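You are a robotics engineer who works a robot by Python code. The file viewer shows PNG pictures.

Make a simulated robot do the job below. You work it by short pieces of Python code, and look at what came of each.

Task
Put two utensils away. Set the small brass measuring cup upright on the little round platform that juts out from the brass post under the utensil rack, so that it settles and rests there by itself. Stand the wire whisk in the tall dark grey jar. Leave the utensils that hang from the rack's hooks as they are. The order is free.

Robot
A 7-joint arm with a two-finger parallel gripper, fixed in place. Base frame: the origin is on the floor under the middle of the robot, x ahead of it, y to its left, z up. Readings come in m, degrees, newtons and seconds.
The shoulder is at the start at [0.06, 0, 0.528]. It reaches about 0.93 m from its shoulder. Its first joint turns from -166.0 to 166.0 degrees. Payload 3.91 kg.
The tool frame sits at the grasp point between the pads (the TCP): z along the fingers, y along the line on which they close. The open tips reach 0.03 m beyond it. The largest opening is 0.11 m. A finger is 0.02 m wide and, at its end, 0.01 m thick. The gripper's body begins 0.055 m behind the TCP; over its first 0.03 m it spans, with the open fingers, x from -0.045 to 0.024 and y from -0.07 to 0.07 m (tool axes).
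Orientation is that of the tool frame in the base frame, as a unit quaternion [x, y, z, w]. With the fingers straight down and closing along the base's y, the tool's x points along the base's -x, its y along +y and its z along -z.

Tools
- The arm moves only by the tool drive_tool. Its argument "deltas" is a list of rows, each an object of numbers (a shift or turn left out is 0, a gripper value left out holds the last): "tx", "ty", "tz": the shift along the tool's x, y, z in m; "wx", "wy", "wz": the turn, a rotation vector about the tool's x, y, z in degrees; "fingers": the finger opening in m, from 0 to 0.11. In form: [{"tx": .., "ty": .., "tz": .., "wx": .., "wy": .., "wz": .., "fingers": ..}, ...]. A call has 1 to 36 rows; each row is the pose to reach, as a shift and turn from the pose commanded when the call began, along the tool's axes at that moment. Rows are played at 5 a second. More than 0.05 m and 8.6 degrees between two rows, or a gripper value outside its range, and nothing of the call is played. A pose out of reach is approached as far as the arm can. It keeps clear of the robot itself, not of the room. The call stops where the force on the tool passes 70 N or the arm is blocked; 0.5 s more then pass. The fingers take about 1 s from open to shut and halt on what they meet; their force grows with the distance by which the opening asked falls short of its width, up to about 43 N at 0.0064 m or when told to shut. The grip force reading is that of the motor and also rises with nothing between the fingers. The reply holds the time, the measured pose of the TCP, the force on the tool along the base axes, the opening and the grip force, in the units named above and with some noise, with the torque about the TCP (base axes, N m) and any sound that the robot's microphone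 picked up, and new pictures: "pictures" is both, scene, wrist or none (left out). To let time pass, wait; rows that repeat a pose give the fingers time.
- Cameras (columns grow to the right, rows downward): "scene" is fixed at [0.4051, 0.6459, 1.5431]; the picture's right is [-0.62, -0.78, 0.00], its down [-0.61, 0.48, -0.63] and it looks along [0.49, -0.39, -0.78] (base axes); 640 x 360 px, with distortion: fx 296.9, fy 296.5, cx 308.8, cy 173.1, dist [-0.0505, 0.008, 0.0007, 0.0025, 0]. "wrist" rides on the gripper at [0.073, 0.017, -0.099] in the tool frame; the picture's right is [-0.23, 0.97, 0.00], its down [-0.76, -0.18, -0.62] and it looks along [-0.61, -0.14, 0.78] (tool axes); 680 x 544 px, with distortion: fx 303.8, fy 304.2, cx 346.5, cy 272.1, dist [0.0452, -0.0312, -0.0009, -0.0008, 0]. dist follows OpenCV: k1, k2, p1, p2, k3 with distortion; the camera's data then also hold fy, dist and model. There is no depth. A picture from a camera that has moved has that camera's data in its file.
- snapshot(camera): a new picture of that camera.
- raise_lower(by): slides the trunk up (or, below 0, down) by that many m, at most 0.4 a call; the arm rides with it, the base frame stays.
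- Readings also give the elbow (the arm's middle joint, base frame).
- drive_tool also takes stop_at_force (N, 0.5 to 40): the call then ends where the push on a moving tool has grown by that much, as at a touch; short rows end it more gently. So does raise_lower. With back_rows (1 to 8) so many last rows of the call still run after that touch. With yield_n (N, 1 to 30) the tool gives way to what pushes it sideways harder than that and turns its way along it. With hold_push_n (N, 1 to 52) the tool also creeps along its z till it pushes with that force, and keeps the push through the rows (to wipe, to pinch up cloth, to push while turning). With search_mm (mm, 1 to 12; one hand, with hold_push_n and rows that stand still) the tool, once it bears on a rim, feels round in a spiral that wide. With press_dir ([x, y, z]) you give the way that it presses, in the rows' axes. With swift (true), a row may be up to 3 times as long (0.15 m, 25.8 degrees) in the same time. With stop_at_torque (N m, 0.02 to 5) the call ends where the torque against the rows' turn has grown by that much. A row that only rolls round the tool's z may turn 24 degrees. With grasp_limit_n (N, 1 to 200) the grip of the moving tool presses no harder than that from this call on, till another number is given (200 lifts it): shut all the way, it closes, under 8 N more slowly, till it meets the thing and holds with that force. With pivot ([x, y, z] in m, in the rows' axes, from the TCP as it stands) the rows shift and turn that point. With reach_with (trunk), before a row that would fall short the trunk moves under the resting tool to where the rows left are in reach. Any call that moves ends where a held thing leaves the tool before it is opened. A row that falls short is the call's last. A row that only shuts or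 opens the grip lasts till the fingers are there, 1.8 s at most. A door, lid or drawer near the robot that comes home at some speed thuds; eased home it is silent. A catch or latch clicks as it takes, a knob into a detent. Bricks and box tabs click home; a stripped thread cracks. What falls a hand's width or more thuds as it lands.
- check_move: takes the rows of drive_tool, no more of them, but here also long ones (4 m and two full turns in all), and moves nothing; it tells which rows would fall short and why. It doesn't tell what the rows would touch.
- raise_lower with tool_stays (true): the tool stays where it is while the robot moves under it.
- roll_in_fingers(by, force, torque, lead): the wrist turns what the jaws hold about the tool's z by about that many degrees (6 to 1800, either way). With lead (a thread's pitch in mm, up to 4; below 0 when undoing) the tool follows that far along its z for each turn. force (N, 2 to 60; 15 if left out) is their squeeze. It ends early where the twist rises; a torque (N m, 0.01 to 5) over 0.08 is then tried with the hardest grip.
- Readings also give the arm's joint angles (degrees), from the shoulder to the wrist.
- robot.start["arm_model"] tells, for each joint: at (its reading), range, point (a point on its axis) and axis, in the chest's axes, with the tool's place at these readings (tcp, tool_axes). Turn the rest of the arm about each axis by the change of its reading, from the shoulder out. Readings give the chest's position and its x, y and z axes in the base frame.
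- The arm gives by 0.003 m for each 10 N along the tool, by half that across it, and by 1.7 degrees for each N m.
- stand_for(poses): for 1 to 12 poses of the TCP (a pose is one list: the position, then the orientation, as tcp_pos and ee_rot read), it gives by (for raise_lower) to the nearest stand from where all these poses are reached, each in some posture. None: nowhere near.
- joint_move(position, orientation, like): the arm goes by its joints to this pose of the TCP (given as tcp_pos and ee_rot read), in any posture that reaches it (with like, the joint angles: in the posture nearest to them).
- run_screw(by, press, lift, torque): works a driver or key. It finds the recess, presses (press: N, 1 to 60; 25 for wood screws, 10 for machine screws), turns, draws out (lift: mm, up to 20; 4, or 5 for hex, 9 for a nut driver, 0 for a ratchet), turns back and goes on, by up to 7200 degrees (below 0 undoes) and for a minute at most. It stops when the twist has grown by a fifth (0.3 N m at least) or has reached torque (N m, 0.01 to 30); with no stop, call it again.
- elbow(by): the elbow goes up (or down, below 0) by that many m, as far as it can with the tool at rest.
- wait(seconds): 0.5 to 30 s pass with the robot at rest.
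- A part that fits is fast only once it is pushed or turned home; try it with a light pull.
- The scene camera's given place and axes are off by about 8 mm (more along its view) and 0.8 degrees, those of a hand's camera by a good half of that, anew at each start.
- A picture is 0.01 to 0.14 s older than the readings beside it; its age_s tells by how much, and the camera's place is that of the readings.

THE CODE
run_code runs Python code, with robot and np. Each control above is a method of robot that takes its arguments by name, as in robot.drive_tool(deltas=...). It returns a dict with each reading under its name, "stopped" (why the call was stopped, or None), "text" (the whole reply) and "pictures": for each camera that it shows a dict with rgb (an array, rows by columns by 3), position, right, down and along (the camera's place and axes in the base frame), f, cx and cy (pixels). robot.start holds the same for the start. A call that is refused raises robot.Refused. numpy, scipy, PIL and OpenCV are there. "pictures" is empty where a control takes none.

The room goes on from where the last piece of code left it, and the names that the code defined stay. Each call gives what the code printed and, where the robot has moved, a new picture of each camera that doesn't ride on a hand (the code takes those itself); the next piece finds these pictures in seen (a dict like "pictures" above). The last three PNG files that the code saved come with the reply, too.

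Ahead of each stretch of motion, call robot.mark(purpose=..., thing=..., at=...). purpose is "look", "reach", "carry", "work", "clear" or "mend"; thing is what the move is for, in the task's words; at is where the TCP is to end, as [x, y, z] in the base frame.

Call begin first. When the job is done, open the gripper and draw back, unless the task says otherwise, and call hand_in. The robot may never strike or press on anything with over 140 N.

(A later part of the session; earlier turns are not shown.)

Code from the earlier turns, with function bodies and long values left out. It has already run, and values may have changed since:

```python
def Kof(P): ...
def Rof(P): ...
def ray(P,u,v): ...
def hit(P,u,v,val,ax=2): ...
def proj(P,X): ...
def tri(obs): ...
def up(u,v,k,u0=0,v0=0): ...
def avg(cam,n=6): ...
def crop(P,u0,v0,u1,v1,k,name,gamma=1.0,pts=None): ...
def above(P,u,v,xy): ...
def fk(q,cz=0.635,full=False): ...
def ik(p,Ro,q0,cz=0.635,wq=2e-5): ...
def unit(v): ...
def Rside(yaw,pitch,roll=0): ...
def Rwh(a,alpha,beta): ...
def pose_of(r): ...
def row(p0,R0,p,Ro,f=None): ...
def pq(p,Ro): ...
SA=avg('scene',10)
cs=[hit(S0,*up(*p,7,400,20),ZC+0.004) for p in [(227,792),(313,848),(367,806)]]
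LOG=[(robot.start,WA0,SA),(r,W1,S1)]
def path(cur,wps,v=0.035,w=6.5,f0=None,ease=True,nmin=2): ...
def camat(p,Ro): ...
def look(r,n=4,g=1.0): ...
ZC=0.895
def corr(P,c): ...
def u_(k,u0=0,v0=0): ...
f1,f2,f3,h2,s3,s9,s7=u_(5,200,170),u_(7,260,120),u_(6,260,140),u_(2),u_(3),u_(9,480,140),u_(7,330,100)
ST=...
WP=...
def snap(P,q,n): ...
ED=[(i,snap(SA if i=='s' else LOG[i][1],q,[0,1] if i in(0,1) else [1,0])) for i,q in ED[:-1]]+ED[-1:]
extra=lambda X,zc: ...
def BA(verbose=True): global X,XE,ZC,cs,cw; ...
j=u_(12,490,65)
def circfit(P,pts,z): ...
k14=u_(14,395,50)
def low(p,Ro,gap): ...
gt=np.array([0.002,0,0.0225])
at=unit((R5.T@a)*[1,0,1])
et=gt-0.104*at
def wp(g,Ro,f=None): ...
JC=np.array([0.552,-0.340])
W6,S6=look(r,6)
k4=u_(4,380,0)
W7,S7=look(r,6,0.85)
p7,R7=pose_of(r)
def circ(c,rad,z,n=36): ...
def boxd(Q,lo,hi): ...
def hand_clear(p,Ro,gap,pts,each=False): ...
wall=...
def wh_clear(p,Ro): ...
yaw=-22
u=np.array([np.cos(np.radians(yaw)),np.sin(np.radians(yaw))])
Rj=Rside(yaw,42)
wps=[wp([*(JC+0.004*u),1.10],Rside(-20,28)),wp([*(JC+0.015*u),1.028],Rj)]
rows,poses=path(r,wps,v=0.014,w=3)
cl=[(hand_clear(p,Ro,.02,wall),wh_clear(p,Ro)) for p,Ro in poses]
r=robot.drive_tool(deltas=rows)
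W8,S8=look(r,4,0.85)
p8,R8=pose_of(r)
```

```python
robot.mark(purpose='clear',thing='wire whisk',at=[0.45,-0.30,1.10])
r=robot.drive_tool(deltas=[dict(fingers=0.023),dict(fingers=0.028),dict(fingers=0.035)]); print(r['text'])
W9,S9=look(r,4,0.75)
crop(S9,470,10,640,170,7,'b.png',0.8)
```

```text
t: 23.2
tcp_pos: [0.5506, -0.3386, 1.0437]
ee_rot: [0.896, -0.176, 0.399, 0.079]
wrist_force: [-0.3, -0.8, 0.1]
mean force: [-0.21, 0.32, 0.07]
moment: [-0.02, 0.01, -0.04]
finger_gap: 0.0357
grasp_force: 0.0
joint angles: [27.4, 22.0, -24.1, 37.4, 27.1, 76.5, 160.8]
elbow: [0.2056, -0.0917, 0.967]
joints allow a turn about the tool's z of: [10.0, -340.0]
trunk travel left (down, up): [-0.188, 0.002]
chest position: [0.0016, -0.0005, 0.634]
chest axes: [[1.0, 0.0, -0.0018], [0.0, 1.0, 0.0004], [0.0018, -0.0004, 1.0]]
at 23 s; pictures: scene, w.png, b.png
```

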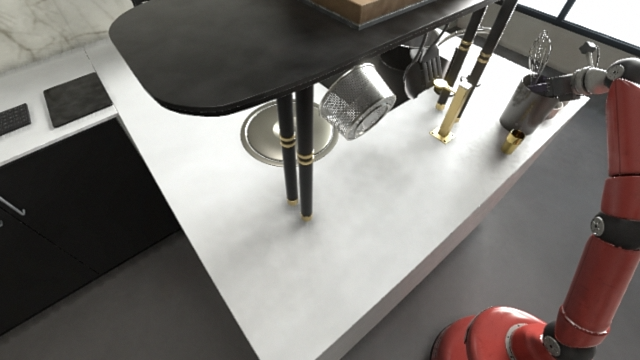

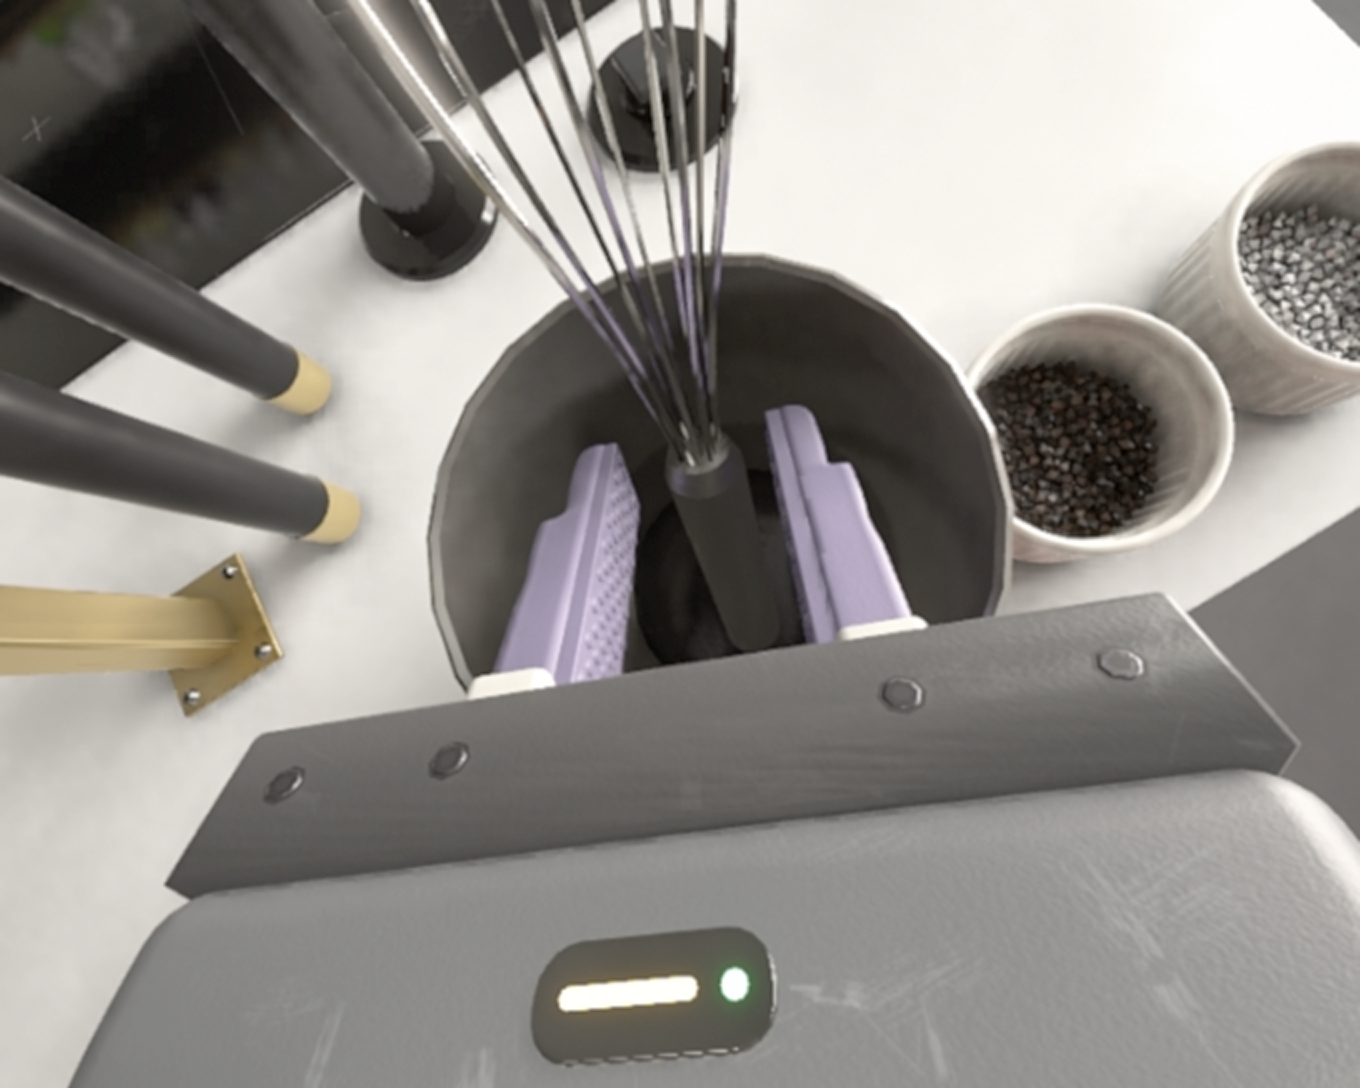

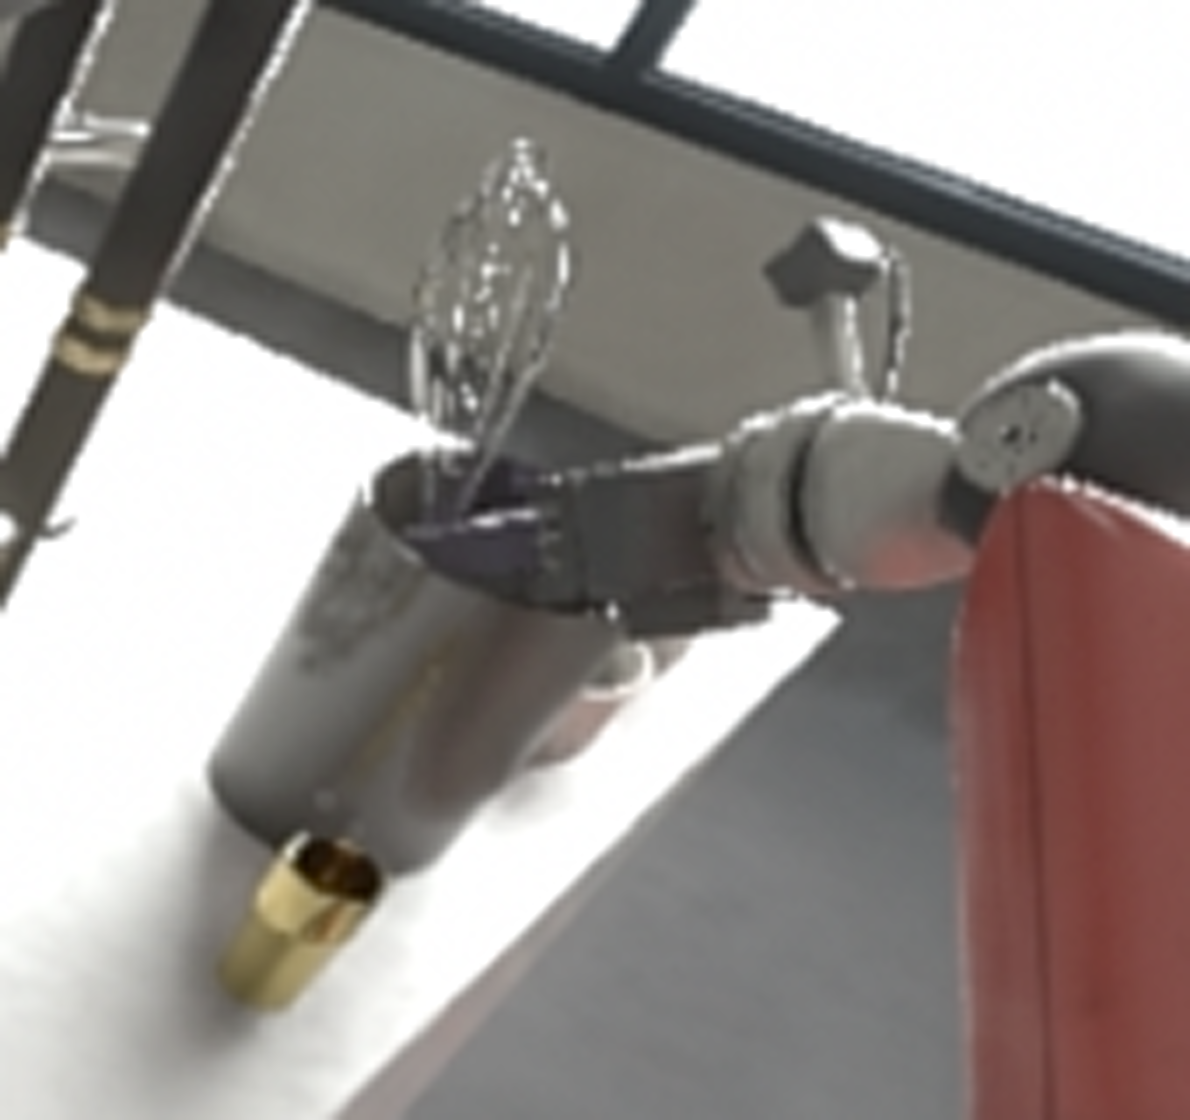

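```python
k5=u_(5,20,120)
WP.update({'scr1':[(6,k4(195,1111),.5),('s',k14(525,1163),.5)],
'scr2':[(6,k4(186,1222),.8),('s',k14(695,1275),.5)],
'scr3':[(6,k4(313,1251),.7),('s',k14(805,1193),.6)],
'scr4':[(7,k5(1007,1137),.5)],
'topFL':[(6,k4(405,806),.7),(7,k5(299,1019),.7),('s',k14(1022,552),.8)],
'topBL':[(6,k4(410,713),.6),(7,k5(324,901),.6),('s',k14(900,487),.8)],
'topBR':[(6,k4(531,726),.6),(7,k5(448,851),.6)],
'topFR':[(6,k4(539,818),.7),(7,k5(432,963),.7)],
'plat':[(6,k4(413,680),1),(7,k5(547,762),1),('s',k14(640,460),1)],
'slot1b':[(6,k4(352,615),.7),(7,k5(495,712),.7)],
'slot1t':[(6,k4(412,385),1),(7,k5(335,495),.7)],
'shL':[(6,k4(375,297),1),(7,k5(212,453),.7)],
'spoonB':[(6,k4(75,677),2),(7,k5(265,920),2)]})
WP['scr3'].append((8,h2(262,651),.5)); WP['scr4'].append((8,h2(228,571),.5)); WP['scr2'].append((8,h2(190,697),.5))
WP['knob'].append((4,h2(1206,528),.6)); WP['neck']=WP['neck'][:2]
BA()
SC=corr(SA,cs); C6=corr(W6,cw); C7=corr(W7,cw)
PL=X['plat']
crop(C6,440,140,530,220,14,'a.png',0.7,pts=circ(PL,.02,PL[2]))
crop(C7,70,240,170,330,13,'b.png',0.7,pts=circ(PL,.02,PL[2]))
print('legR1 ring',tri([(C6,*k4(1050,560)),(C7,*k5(630,525))]),'legR2',tri([(C6,*k4(1015,380)),(C7,*k5(722,272))]))
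print('spoon right',hit(C6,*k4(240,440),X['spoonB'][0]+.01,0))
```

```text
neck [0.5755 0.3089 0.9185] [array([0.1, 0.2]), array([-0.1, -0.1])]
end [0.6447 0.218  0.9118] [array([-0.1, -0.9]), array([-0.2,  0.4]), array([-0.2, -0.9])]
knob [0.9842 0.2636 0.91  ] [array([ 0.3, -0.5]), array([-1.5,  2. ]), array([ 1.3, -1.2])]
L1 [0.7002 0.4164 0.9242] [array([-0.6, -0.4]), array([0.9, 0.5]), array([0.1, 0.2])]
fR [ 0.4573 -0.6795 -0.    ] [array([-0. , -0.3]), array([ 0.3, -0.6]), array([0.9, 0.9])]
fL [0.4542 0.672  0.    ] [array([-0. ,  0.2]), array([ 0. , -0.2])]
scr1 [ 0.6934 -0.079   0.9035] [array([ 0. , -0.1]), array([0.1, 0.2])]
scr2 [ 0.6456 -0.0786  0.9056] [array([-1.1,  1.5]), array([1.7, 0.5]), array([-0.4, -1. ])]
scr3 [ 0.6461 -0.1205  0.9042] [array([-0.3,  1. ]), array([1. , 0.9]), array([-0.4, -0.7])]
scr4 [ 0.69   -0.1232  0.9077] [array([0.4, 1.2]), array([-0.4, -0.6])]
topFL [ 0.6566 -0.0866  1.0851] [array([ 0.1, -1.6]), array([0.6, 1.7]), array([ 0. , -0.2])]
topBL [ 0.6837 -0.0871  1.0862] [array([-0.1, -0.4]), array([0.3, 0.6]), array([ 0.1, -1. ])]
topBR [ 0.6836 -0.1121  1.0867] [array([-0. ,  0.2]), array([-0.1, -0.2])]
topFR [ 0.6566 -0.1126  1.0862] [array([ 0.1, -0.6]), array([0.3, 0.6])]
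plat [ 0.739  -0.0995  1.0538] [array([0., 0.]), array([-0. , -0.1]), array([-0. ,  0.2])]
slot1b [ 0.7645 -0.0834  1.053 ] [array([-0.,  0.]), array([-0., -0.])]
slot1t [ 0.7937 -0.0826  1.1004] [array([ 0. , -0.9]), array([0.3, 0.6])]
shL [ 0.7996 -0.0679  1.1167] [array([ 0. , -0.4]), array([0.1, 0.3])]
spoonB [ 0.7481 -0.0114  1.0341] [array([ 0. , -0.3]), array([0.1, 0.3])]
cw [-0.0024 -0.0001 -0.0082] [-0.1487  0.4648 -0.1097] cs [-0.0017  0.0025  0.0009] [-0.0266  0.2736 -0.2653]
[ 0.0301  0.01    0.0016  0.4492  0.901  -0.0013] [0.0007 0.0002 0.0003 0.0008 0.0009 0.0019 0.001  0.0006 0.0013] rms 0.9285038772343522
legR1 ring (array([ 0.6899, -0.1831,  1.132 ]), [array([-0.2,  0.6]), array([-0.3, -0.4])]) legR2 (array([ 0.7624, -0.1971,  1.13  ]), [array([ 0.2, -0.4]), array([0.2, 0.3])])
spoon right [ 0.7581 -0.0416  1.1003]
at 23 s; pictures: a.png, b.png
```

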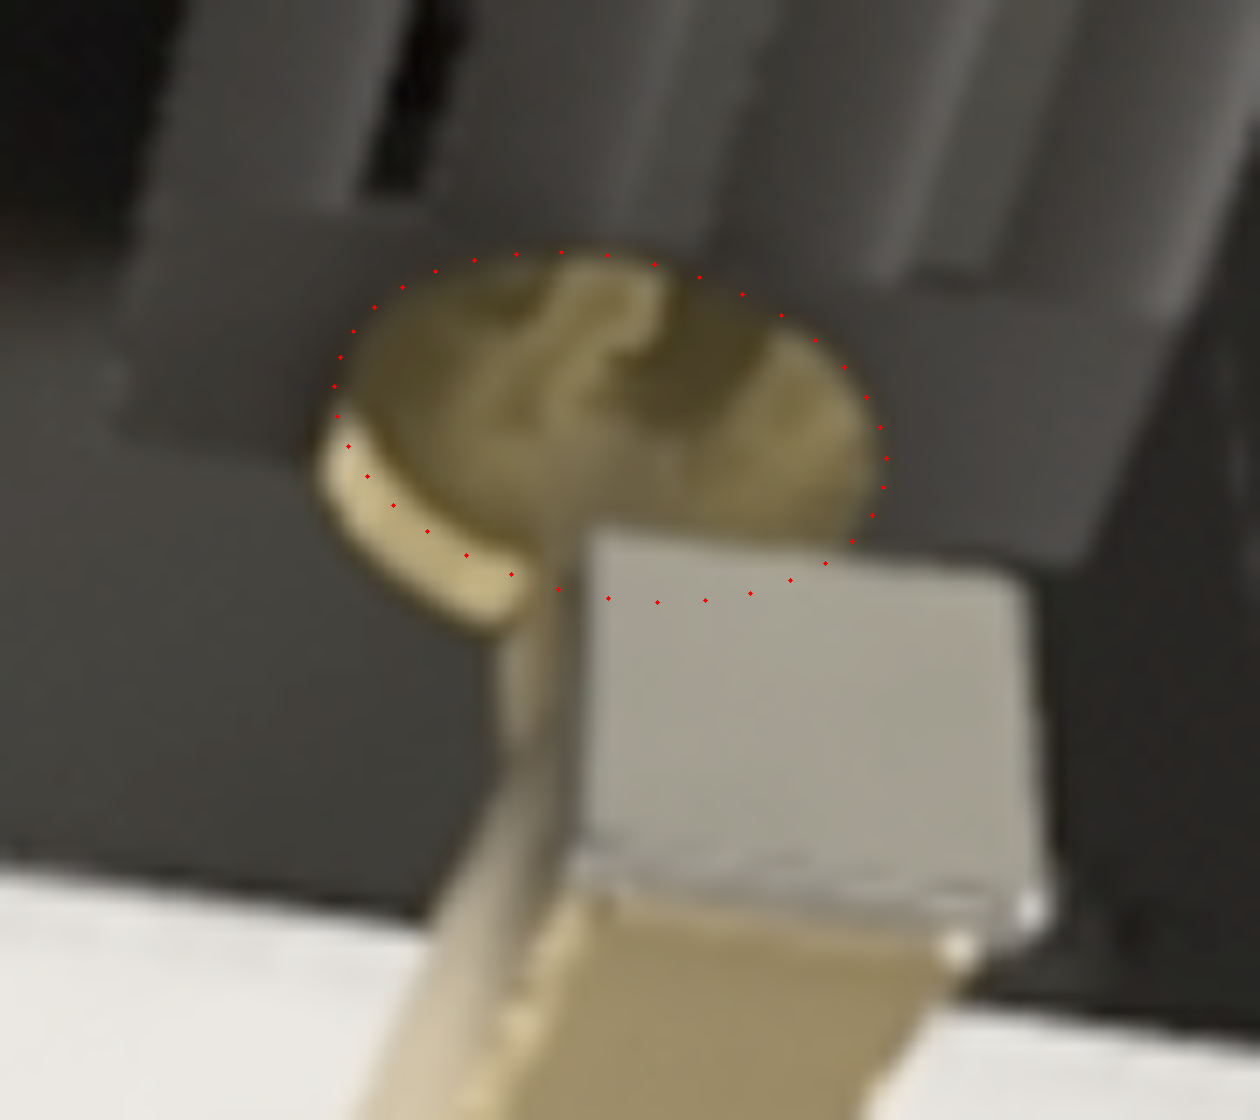

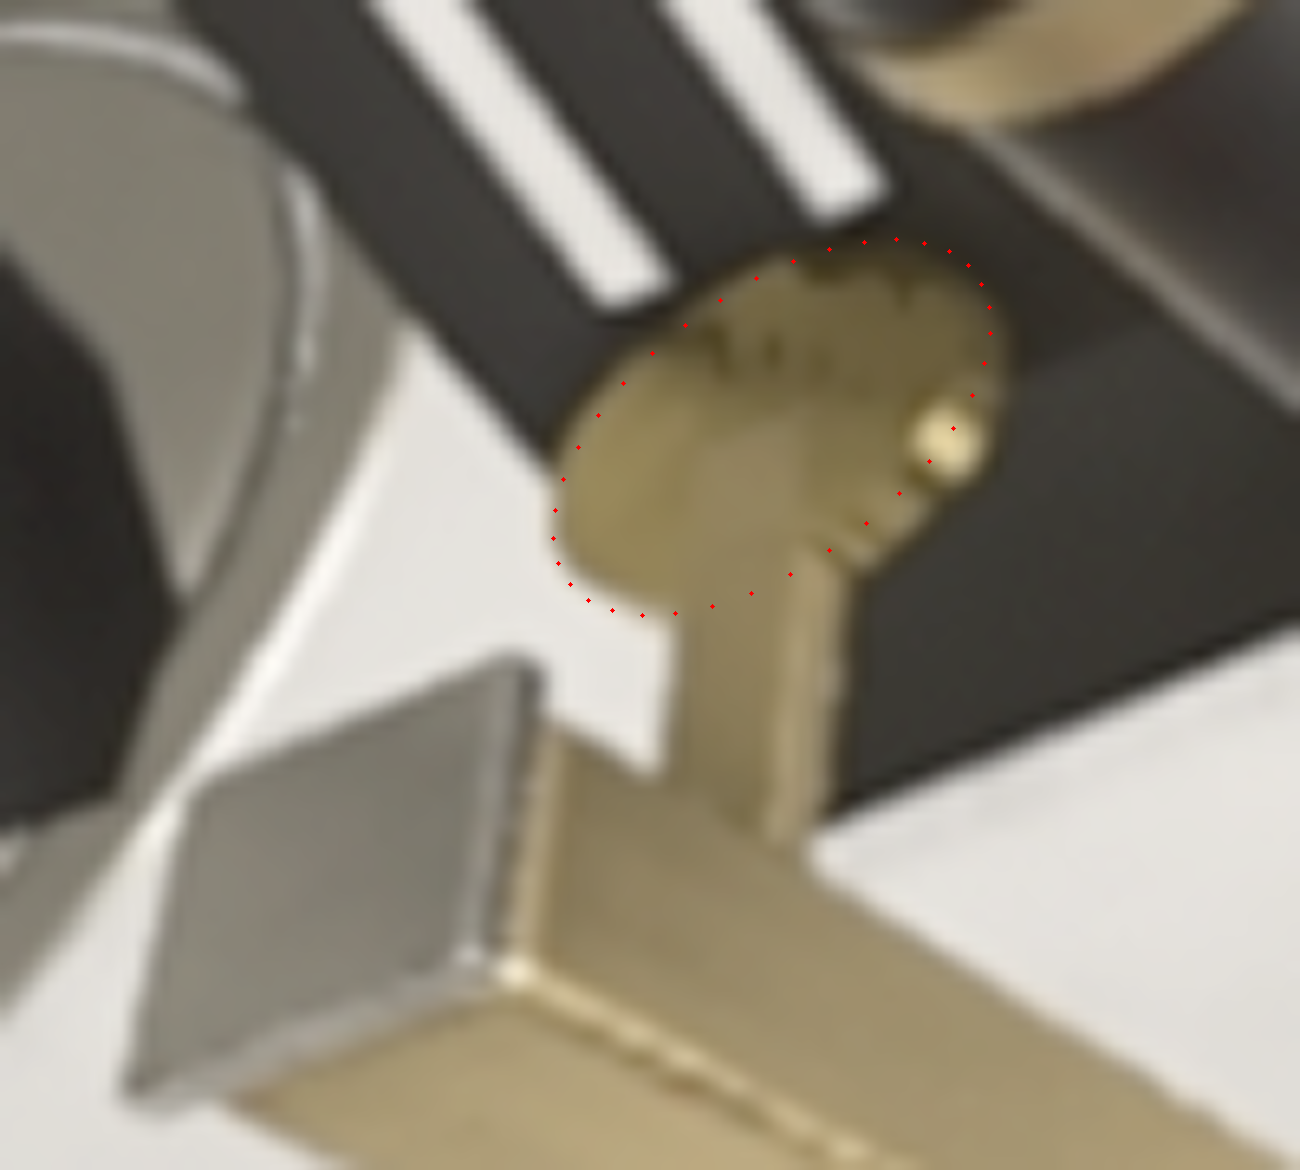

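```python
def intool(P,rr):
    p,Ro=pose_of(rr); Q=dict(P); Q['position']=Ro.T@(P['position']-p)
    for k in('right','down','along'): Q[k]=Ro.T@P[k]
    return Q
CT=intool(C7,LOG[7][0]); print(CT['position'],[hit(CT,*h2(*q),0.024,0) for q in [(258,733),(1168,593),(166,885),(1298,745)]])
# leg axis: plane from view 6, rays from view 7
o,d1=ray(C6,*k4(1050,560)); _,d2=ray(C6,*k4(535,1160)); nn=np.cross(d1,d2)
o7,e1=ray(C7,*k5(630,525)); _,e2=ray(C7,*k5(100,50)); n7=np.cross(e1,e2)
for q in [(785,10),(710,180),(628,350)]:
    oo,dd=ray(SC,*u_(6,380,0)(*q)); print('leg',oo+dd*((o7-oo)@n7)/(dd@n7))
print('leg dia',np.linalg.norm(o7-[.69,-.183,1.132])*np.arccos(ray(C7,*k5(500,545))[1]@ray(C7,*k5(650,415))[1]))
legp=np.vstack([circ([.691,np.interp(z,[.9,1.132,1.3],[-.197,-.183,-.176])],.0155,z,16) for z in np.arange(.95,1.3,.005)])
postp=np.array([[x,y,z] for x in np.linspace(.656,.686,7) for y in np.linspace(-.114,-.086,7) for z in np.arange(1.087,1.0,-.005)])
spoonp=np.array([[x,y,z] for x in (.735,.75,.77) for y in np.linspace(-.044,.02,10) for z in np.arange(1.05,1.15,.01)])
p9,R9=pose_of(r)
for yaw in (0,-4,-8):
  for pit in (10,13,16):
    Ro=Rside(yaw,pit); g=np.array([.740,-.0995,1.106]); p=g-0.017*Ro[:,2]; ph=p+[-0.025,0,0.043]
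    mid=[row(p9,R9,[.42,-.22,1.05],Rside(-5,20)),row(p9,R9,[.495,-.205,.956],Rside(-5,pit)),row(p9,R9,[.58,-.1,1.15],Ro)]
    print(yaw,pit,'leg %.3f %.3f post %.3f spoon %.3f'%(hand_clear(p,Ro,.055,legp),hand_clear(p+[0,0,.03],Ro,.04,legp),hand_clear(p,Ro,.04,postp),hand_clear(p,Ro,.055,spoonp)),robot.check_move(deltas=mid+[row(p9,R9,ph,Ro),row(p9,R9,p+[0,0,.015],Ro),row(p9,R9,p,Ro)])['text'][:110],ik(p+[0,0,.015],Ro,np.array(r['joint angles']),.634)[0].round())
```

```text
[ 0.08    0.0152 -0.1048] [array([ 0.024 , -0.0563, -0.0559]), array([ 0.024 ,  0.0555, -0.0563]), array([ 0.024 , -0.0559, -0.0751]), array([ 0.024 ,  0.0553, -0.0751])]
leg [ 0.6874 -0.1803  1.2737]
leg [ 0.6857 -0.1832  1.2055]
leg [ 0.6861 -0.1853  1.1264]
leg dia 0.03144143037515167
0 10 leg 0.010 0.009 post 0.006 spoon 0.011 every row is in reach [  5.  24. -15.  38.  30.  41. 159.]
0 13 leg 0.008 0.007 post 0.009 spoon 0.011 every row is in reach [  6.  28. -17.  29.  30.  49. 162.]
0 16 leg 0.007 0.006 post 0.011 spoon 0.011 would fall short: row 4, 5 (row 4: the arm is stretched; short by 0.016 m and 0.0 degrees; another posture of  [  9.  35. -19.  12.  31.  60. 168.]
-4 10 leg 0.016 0.015 post 0.006 spoon 0.011 every row is in reach [  2.  24. -18.  39.  25.  40. 165.]
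-4 13 leg 0.015 0.014 post 0.009 spoon 0.011 every row is in reach [  3.  27. -20.  31.  25.  47. 168.]
-4 16 leg 0.013 0.012 post 0.011 spoon 0.011 would fall short: row 4, 5 (row 4: joint 7 at its end (1 is at the shoulder); short by 0.013 m and 0.0 degrees [  7.  35. -23.  13.  29.  60. 172.]
-8 10 leg 0.022 0.022 post 0.006 spoon 0.010 every row is in reach [ -2.  24. -23.  39.  19.  39. 172.]
-8 13 leg 0.021 0.020 post 0.008 spoon 0.010 every row is in reach [ -2.  27. -28.  32.  24.  47. 172.]
-8 16 leg 0.019 0.018 post 0.010 spoon 0.010 would fall short: row 4 (row 4: joint 7 at its end (1 is at the shoulder); short by 0.011 m and 0.0 degrees; a [ -2.  36. -56.  17.  52.  60. 172.]
at 23 s; pictures: scene
```

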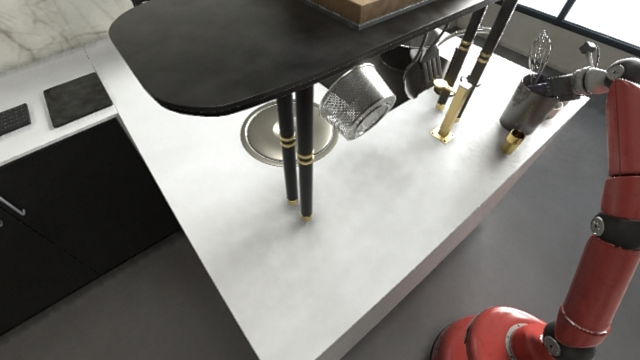

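```python
cup=hit(SC,*up(750,908,7,400,20),0.901); print('cup',cup, above(SC,*up(825,797,7,400,20),cup[:2]))
Rp=Rside(-6,12); gc=np.array([0.509,-0.205,0.953]); ppre=gc-(0.017+0.058)*Rp[:,2]+[0,0,0.004]
wps=[(p9-0.035*R9[:,2]+[0,0,0.01],Rside(-22,37),0.0357),(np.r_[JC-0.075*u+[0,0.008],1.092],Rside(-20,28),0.0357),([0.437,-0.235,1.05],Rside(-12,19),0.05),(ppre,Rp,0.064)]
rows,poses=path(r,wps,v=0.02,w=4)
print(len(rows),robot.check_move(deltas=rows)['text'])
cupp=np.vstack([circ(gc,.021,z,16) for z in np.linspace(.9,.967,8)])
cl=np.array([(hand_clear(p,Ro,d['fingers'],wall),hand_clear(p,Ro,d['fingers'],cupp)) for (p,Ro),d in zip(poses,rows)]); print(cl.T.round(3))
assert cl.min()>0.004
robot.mark(purpose='reach',thing='small brass measuring cup',at=[float(v) for v in gc-0.017*Rp[:,2]])
r=robot.drive_tool(deltas=rows); print(r['text'])
W10,S10=look(r,6,0.9)
crop(S10,470,10,640,190,7,'b.png',0.8)
crop(W10,270,90,430,270,7,'a.png',0.9)
```

```text
cup [ 0.5082 -0.2056  0.901 ] [ 0.5106 -0.2053  0.9657]
16 every row is in reach
[[0.008 0.012 0.013 0.015 0.013 0.016 0.02  0.03  0.04  0.049 0.056 0.064
  0.071 0.076 0.079 0.08 ]
 [0.104 0.114 0.122 0.122 0.121 0.117 0.108 0.097 0.085 0.073 0.062 0.05
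  0.038 0.032 0.032 0.033]]
t: 26.9
tcp_pos: [0.4333, -0.1956, 0.9732]
ee_rot: [0.776, -0.04, 0.628, 0.033]
wrist_force: [-0.6, 0.1, 0.3]
moment: [0.0, 0.01, -0.01]
finger_gap: 0.0643
grasp_force: 0.0
joint angles: [7.1, -24.6, -24.3, 114.0, 54.2, 25.4, 113.1]
elbow: [-0.0665, 0.0004, 0.9887]
joints allow a turn about the tool's z of: [70.0, -360.0]
trunk travel left (down, up): [-0.188, 0.002]
chest position: [-0.0005, 0.0008, 0.6316]
chest axes: [[1.0, 0.0, 0.0002], [0.0, 1.0, -0.0004], [-0.0002, 0.0004, 1.0]]
at 27 s; pictures: scene, w.png, b.png, a.png
```

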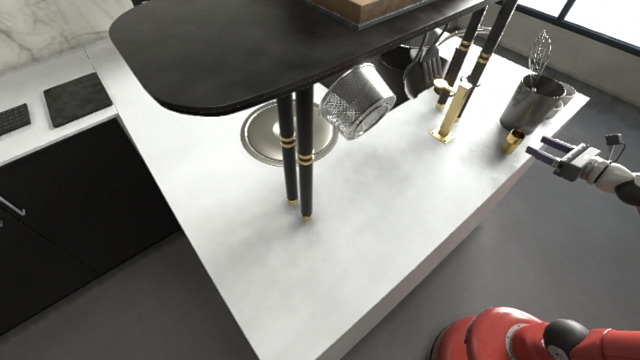

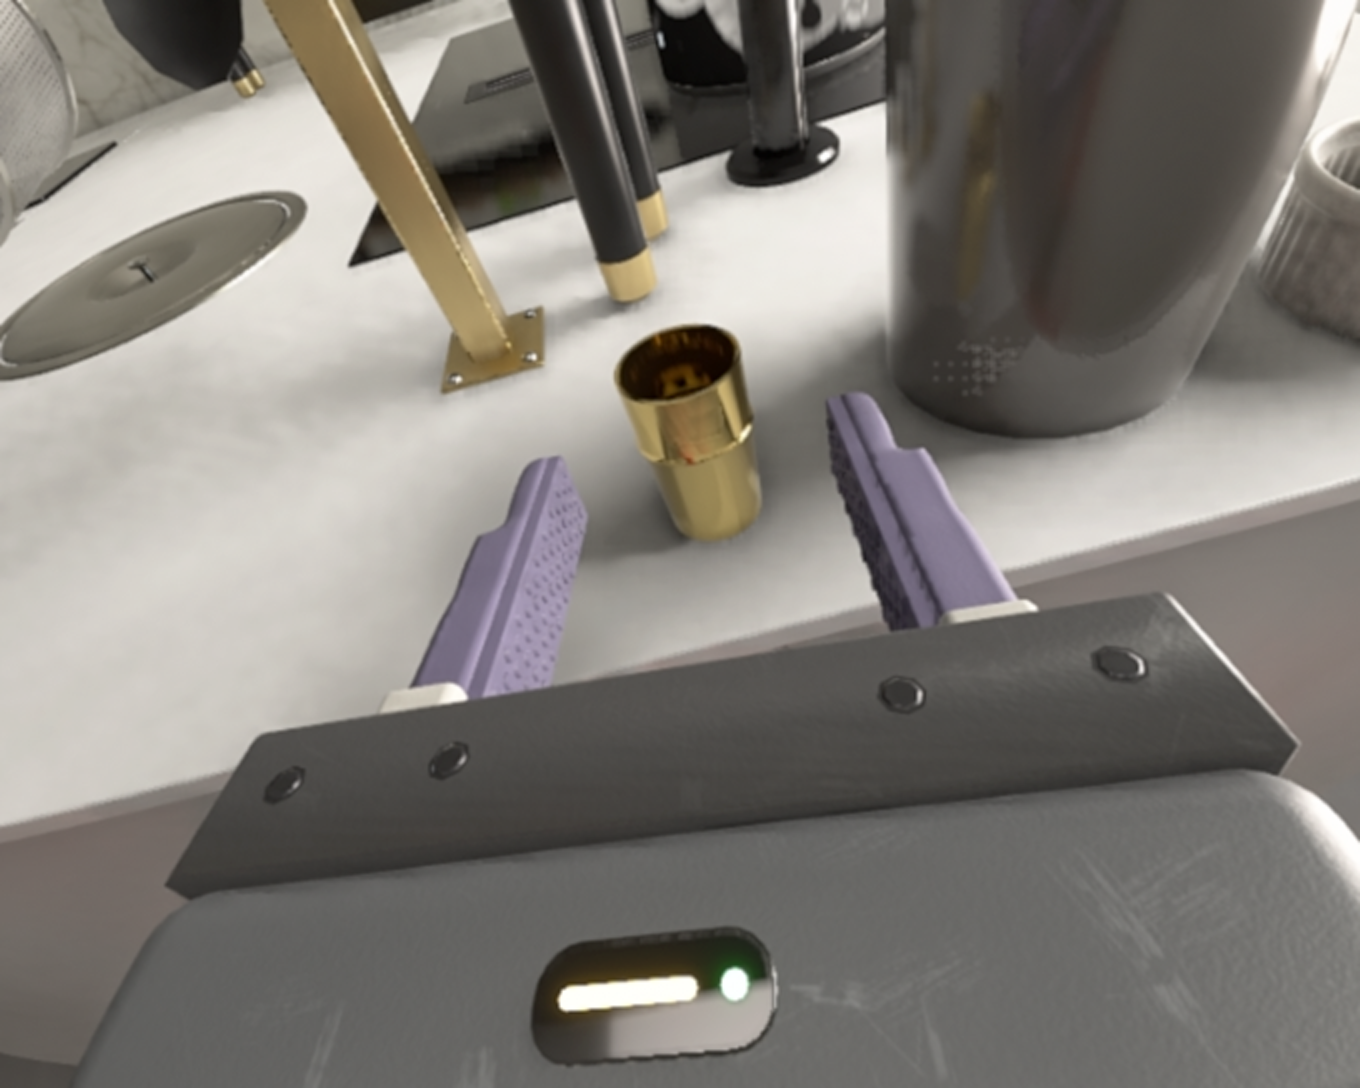

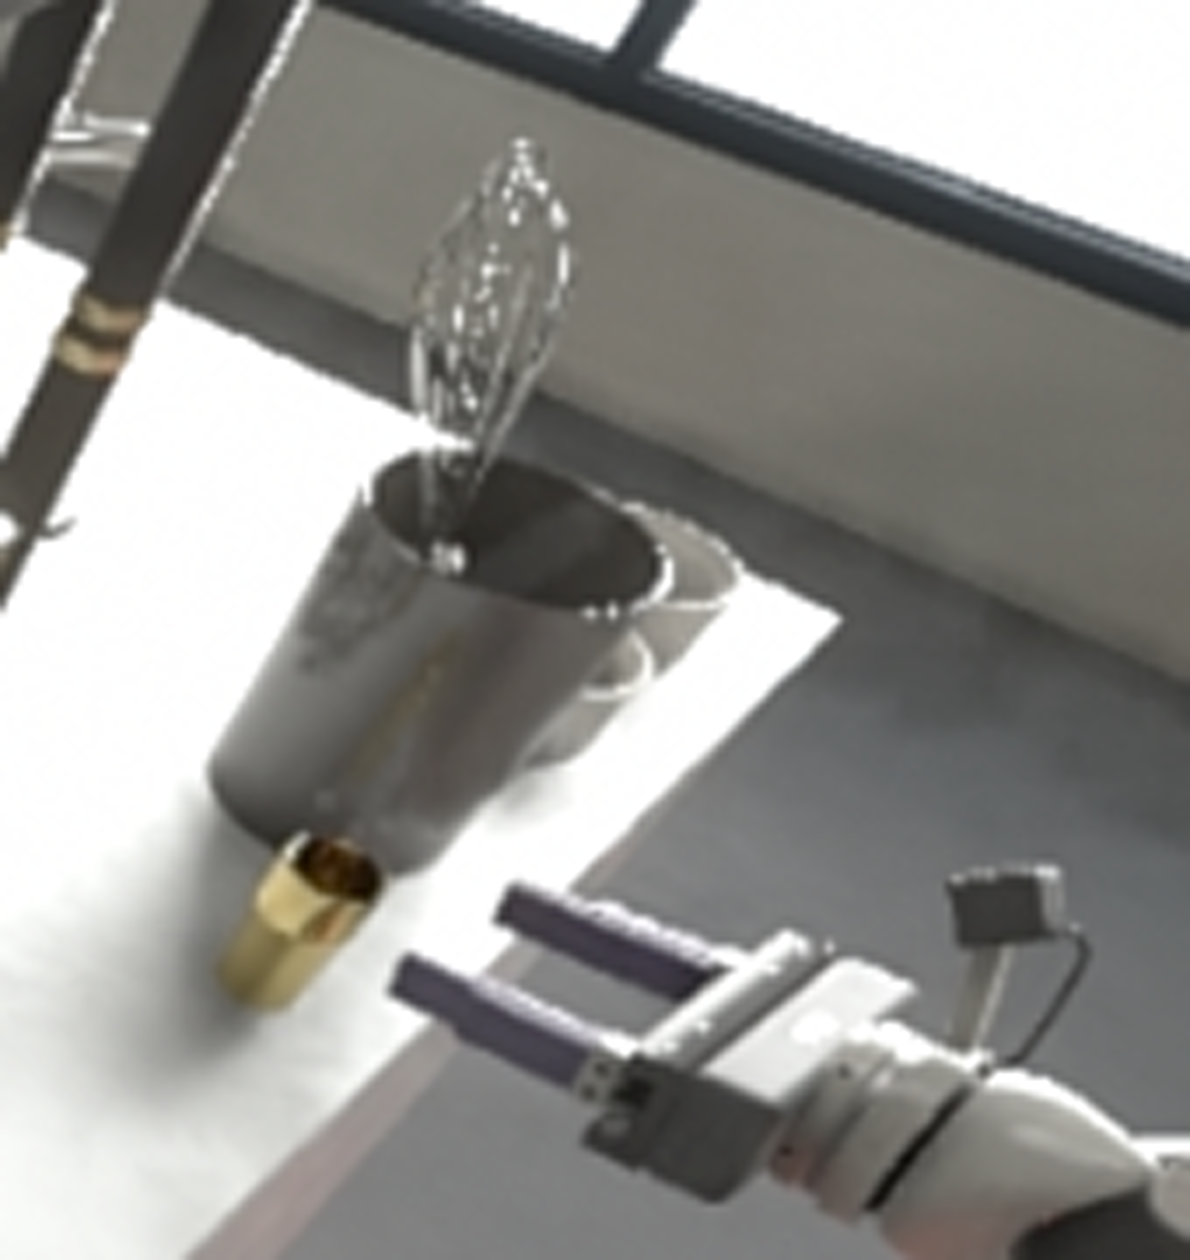

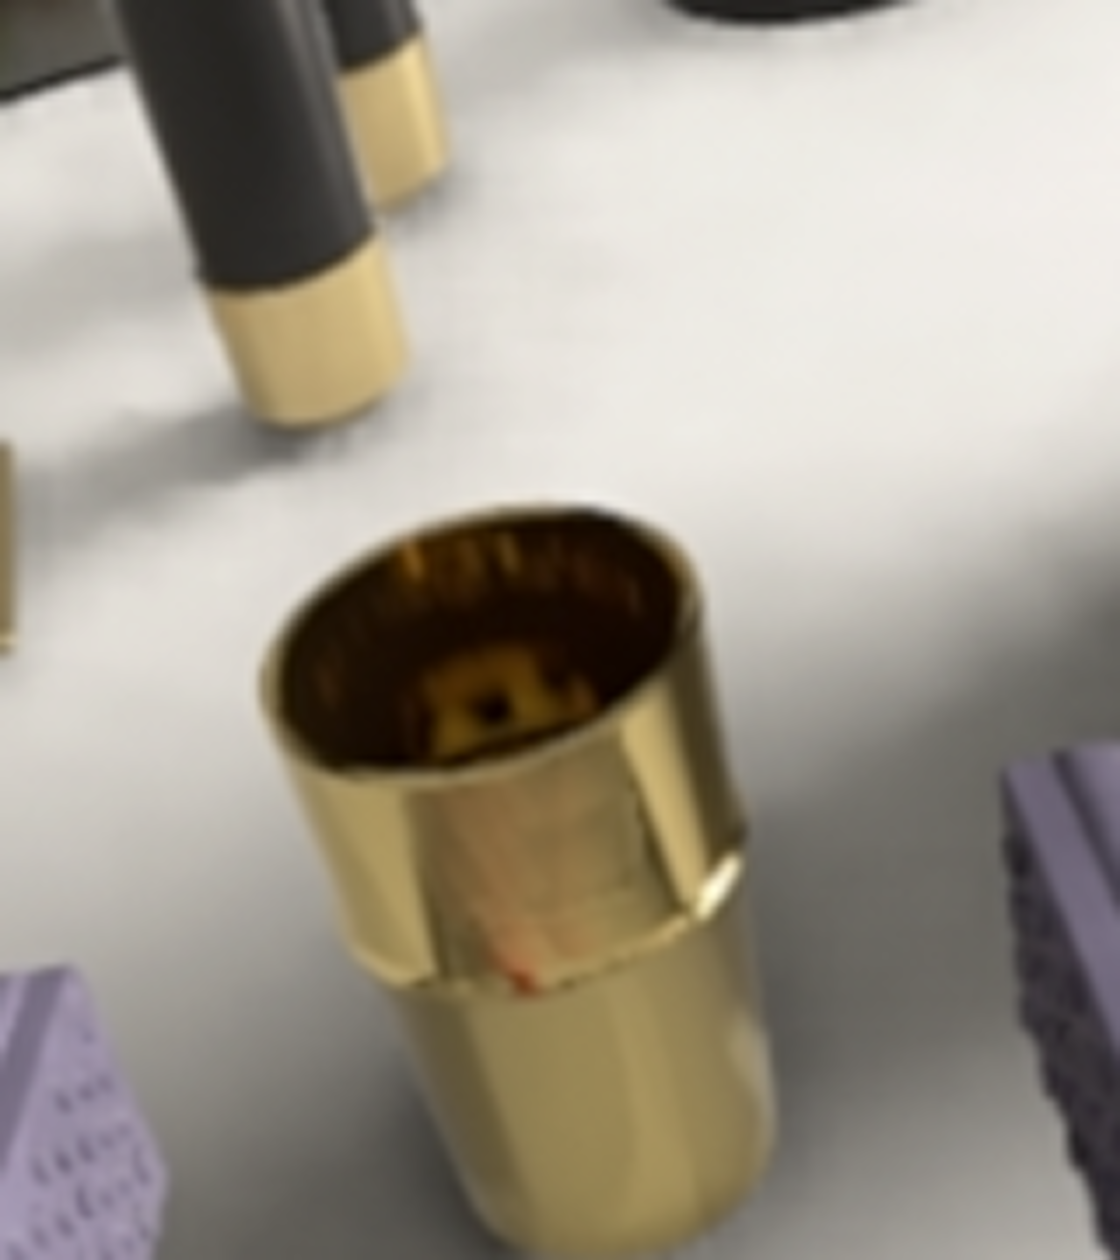

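```python
c7=u_(7,270,90); b7=u_(7,470,10)
WP['scr2'].append((10,h2(456,379),.5)); WP['scr3'].append((10,h2(531,357),.5)); WP['scr4'].append((10,h2(532,314),.5))
WP['cuprim']=[(10,c7(481,632),.7),('s',j(335,828),.7)]
ED+= [(10,snap(W10,h2(*p),[0,1])) for p in [(20,823),(750,636),(1330,489)]]
ST+= [(10,[0,-.037,.03],b7(402,972)),(10,[0,.037,.03],b7(505,898))]
BA(); SC=corr(SA,cs); C10=corr(W10,cw)
rimc=[c7(*p) for p in [(258,690),(300,605),(400,535),(540,500),(650,525),(702,595),(650,688),(540,755),(400,785),(295,760)]]
CC,CR,_=circfit(C10,rimc,X['cuprim'][2]); print(CC,CR,_)
print('band bottom',hit(C10,*c7(560,985),CC[0]-CR+.001,0),'base',hit(C10,*h2(720,538),ZC))
crop(C10,280,140,420,290,8,'a.png',0.9,pts=np.vstack([circ(CC,CR,X['cuprim'][2]),circ(CC,.016,ZC)]))
```

```text
neck [0.5756 0.3093 0.918 ] [array([0.2, 0.4]), array([-0.2, -0.2])]
end [0.6451 0.2185 0.9107] [array([-0.2, -0.8]), array([-0.2,  0.4]), array([-0.1, -0.8])]
knob [0.9816 0.2645 0.9095] [array([ 0.2, -0.5]), array([-1.6,  2. ]), array([ 1.7, -1.1])]
L1 [0.701  0.417  0.9231] [array([-0.7, -0.1]), array([1.1, 0.3]), array([0.1, 0.3])]
fR [ 0.4558 -0.6777 -0.0002] [array([ 0.1, -0.2]), array([ 0.4, -0.4]), array([0.4, 1.2])]
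fL [0.4527 0.6716 0.    ] [array([-0. ,  0.1]), array([ 0. , -0.1])]
scr1 [ 0.6958 -0.0787  0.9018] [array([-0.1,  0.1]), array([-0.1, -0.3])]
scr2 [ 0.6475 -0.0778  0.903 ] [array([-1.8,  2.2]), array([1.2, 0.7]), array([ 0.4, -1. ]), array([-0.7, -0.9])]
scr3 [ 0.6479 -0.1204  0.9025] [array([-0.3,  1.6]), array([1.2, 0.5]), array([-0.4, -1. ]), array([-0.2,  0.1])]
scr4 [ 0.6944 -0.1202  0.9023] [array([-0.4,  2.7]), array([ 0.1, -1.2]), array([-0.1, -0.3])]
topFL [ 0.6585 -0.0864  1.0842] [array([ 0.1, -1.6]), array([0.7, 2. ]), array([-0.1, -0.6])]
topBL [ 0.6858 -0.0869  1.0854] [array([-0.1, -0.5]), array([0.4, 0.8]), array([-0. , -1.5])]
topBR [ 0.6857 -0.112   1.0859] [array([-0.,  0.]), array([-0., -0.])]
topFR [ 0.6586 -0.1124  1.0854] [array([ 0.1, -0.7]), array([0.3, 0.8])]
plat [ 0.7413 -0.0993  1.0529] [array([ 0., -0.]), array([0. , 0.1]), array([-0.1, -0.2])]
slot1b [ 0.767  -0.0832  1.0523] [array([ 0. , -0.1]), array([0. , 0.1])]
slot1t [ 0.7961 -0.0824  1.0999] [array([ 0., -1.]), array([0.3, 0.7])]
shL [ 0.8021 -0.0677  1.1162] [array([ 0. , -0.5]), array([0.2, 0.4])]
spoonB [ 0.7507 -0.0109  1.0332] [array([ 0. , -0.3]), array([0.1, 0.3])]
cuprim [ 0.51   -0.1981  0.9658] [array([ 0. , -0.2]), array([-0.1,  1. ])]
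cw [-0.0024 -0.0006 -0.0071] [-0.0391  0.4601 -0.0839] cs [ 0.001   0.0002 -0.0006] [-0.2143 -0.0217 -0.2407]
[ 0.0312  0.01    0.0016  0.4498  0.8992 -0.0014] [0.0007 0.0002 0.0003 0.0007 0.0008 0.0015 0.001  0.0006 0.0013] rms 0.951268796217901
[ 0.5097 -0.1974] 0.01966839793117287 0.0005034775016026678
band bottom [ 0.491  -0.1967  0.9408] base [ 0.4933 -0.196   0.8992]
at 27 s; pictures: a.png
```

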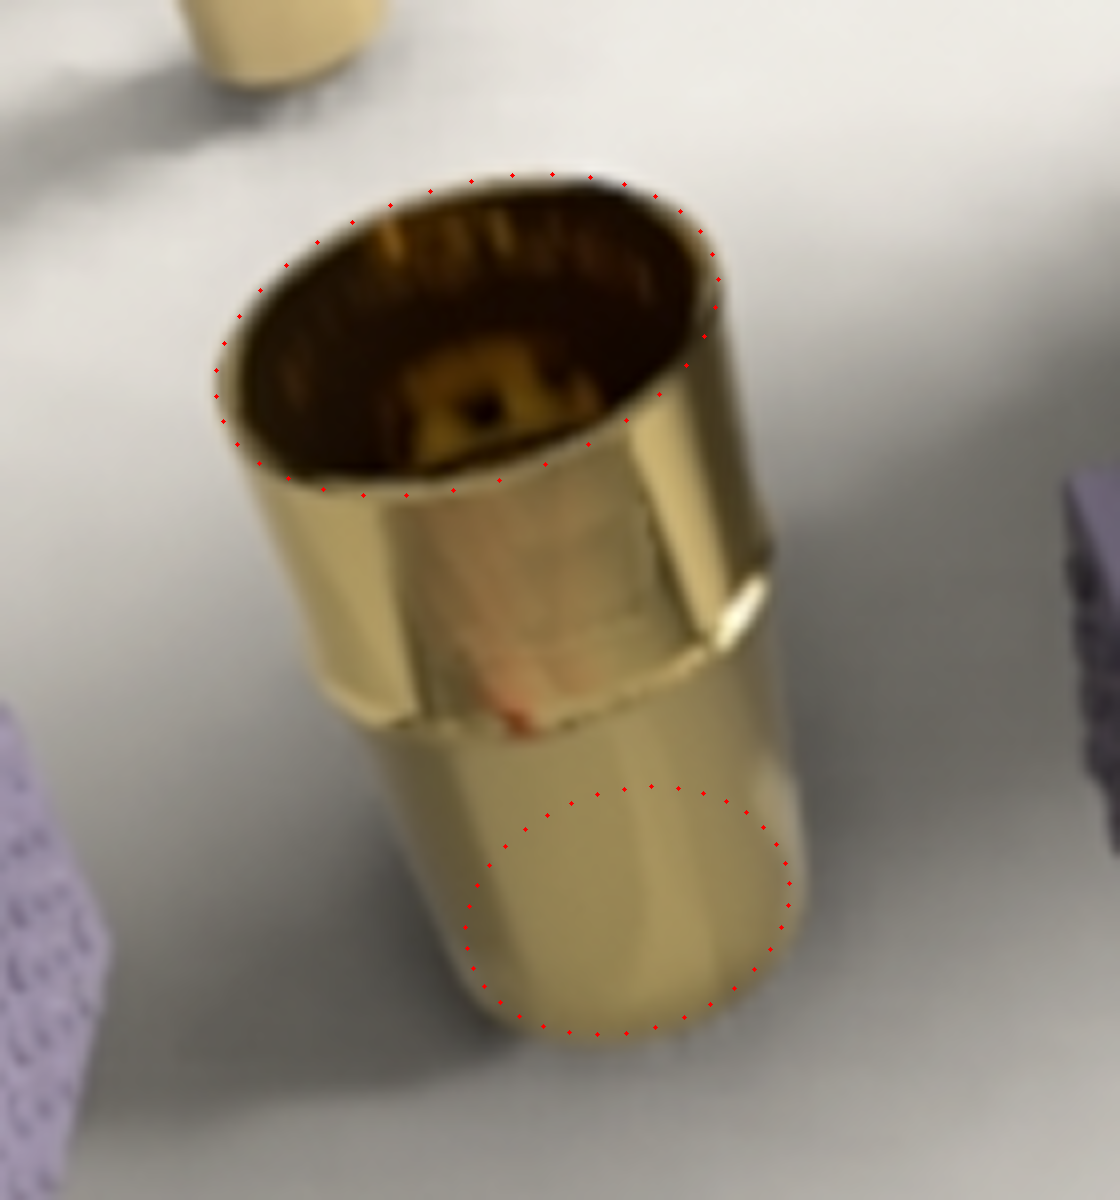

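```python
gc=np.r_[CC,0.954]; pc=gc-0.017*Rp[:,2]
robot.mark(purpose='reach',thing='small brass measuring cup',at=[float(v) for v in pc])
rows,poses=path(r,[(pc,Rp,0.056)],v=0.015)
print(len(rows),robot.check_move(deltas=rows)['text'])
r=robot.drive_tool(deltas=rows); print(r['text'])
pp,RR=pose_of(r); off=RR.T@(gc-pp); print('cup in tool',off)
assert r['stopped'] is None and np.abs(off-[0,0,.017]).max()<0.0035
r=robot.drive_tool(deltas=[dict(fingers=0.0)],grasp_limit_n=20); print(r['text'])
W11,S11=look(r,6,0.9)
crop(S11,470,10,640,190,7,'b.png',0.8)
crop(corr(W11,cw),260,140,440,340,6,'a.png',0.9,pts=np.vstack([circ(CC,CR,X['cuprim'][2]),circ(CC,.016,ZC)]))
```

```text
7 every row is in reach
t: 29.7
tcp_pos: [0.4924, -0.1959, 0.9565]
ee_rot: [0.776, -0.042, 0.629, 0.031]
wrist_force: [0.1, -0.4, 0.1]
moment: [0.0, -0.03, -0.03]
finger_gap: 0.0553
grasp_force: 0.0
joint angles: [-1.2, -17.1, -29.0, 111.5, 64.1, 20.5, 104.6]
elbow: [-0.0192, -0.0167, 1.0005]
joints allow a turn about the tool's z of: [70.0, -360.0]
trunk travel left (down, up): [-0.188, 0.002]
chest position: [-0.0002, 0.0007, 0.6316]
chest axes: [[1.0, 0.0, -0.0003], [0.0, 1.0, -0.0003], [0.0003, 0.0003, 1.0]]
cup in tool [ 0.0012 -0.0003  0.0175]
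t: 31.0
tcp_pos: [0.4922, -0.194, 0.9564]
ee_rot: [0.777, -0.041, 0.628, 0.032]
wrist_force: [-0.1, -0.1, 0.5]
mean force: [0.07, -0.3, 0.17]
moment: [0.03, -0.02, 0.03]
finger_gap: 0.0382
grasp_force: 16.7
joint angles: [-1.3, -17.1, -29.0, 111.5, 64.3, 20.4, 104.4]
elbow: [-0.0192, -0.0167, 1.0005]
joints allow a turn about the tool's z of: [70.0, -360.0]
trunk travel left (down, up): [-0.188, 0.002]
chest position: [-0.0003, 0.0007, 0.6316]
chest axes: [[1.0, 0.0, -0.0002], [0.0, 1.0, -0.0003], [0.0002, 0.0003, 1.0]]
at 31 s; pictures: scene, w.png, b.png, a.png
```

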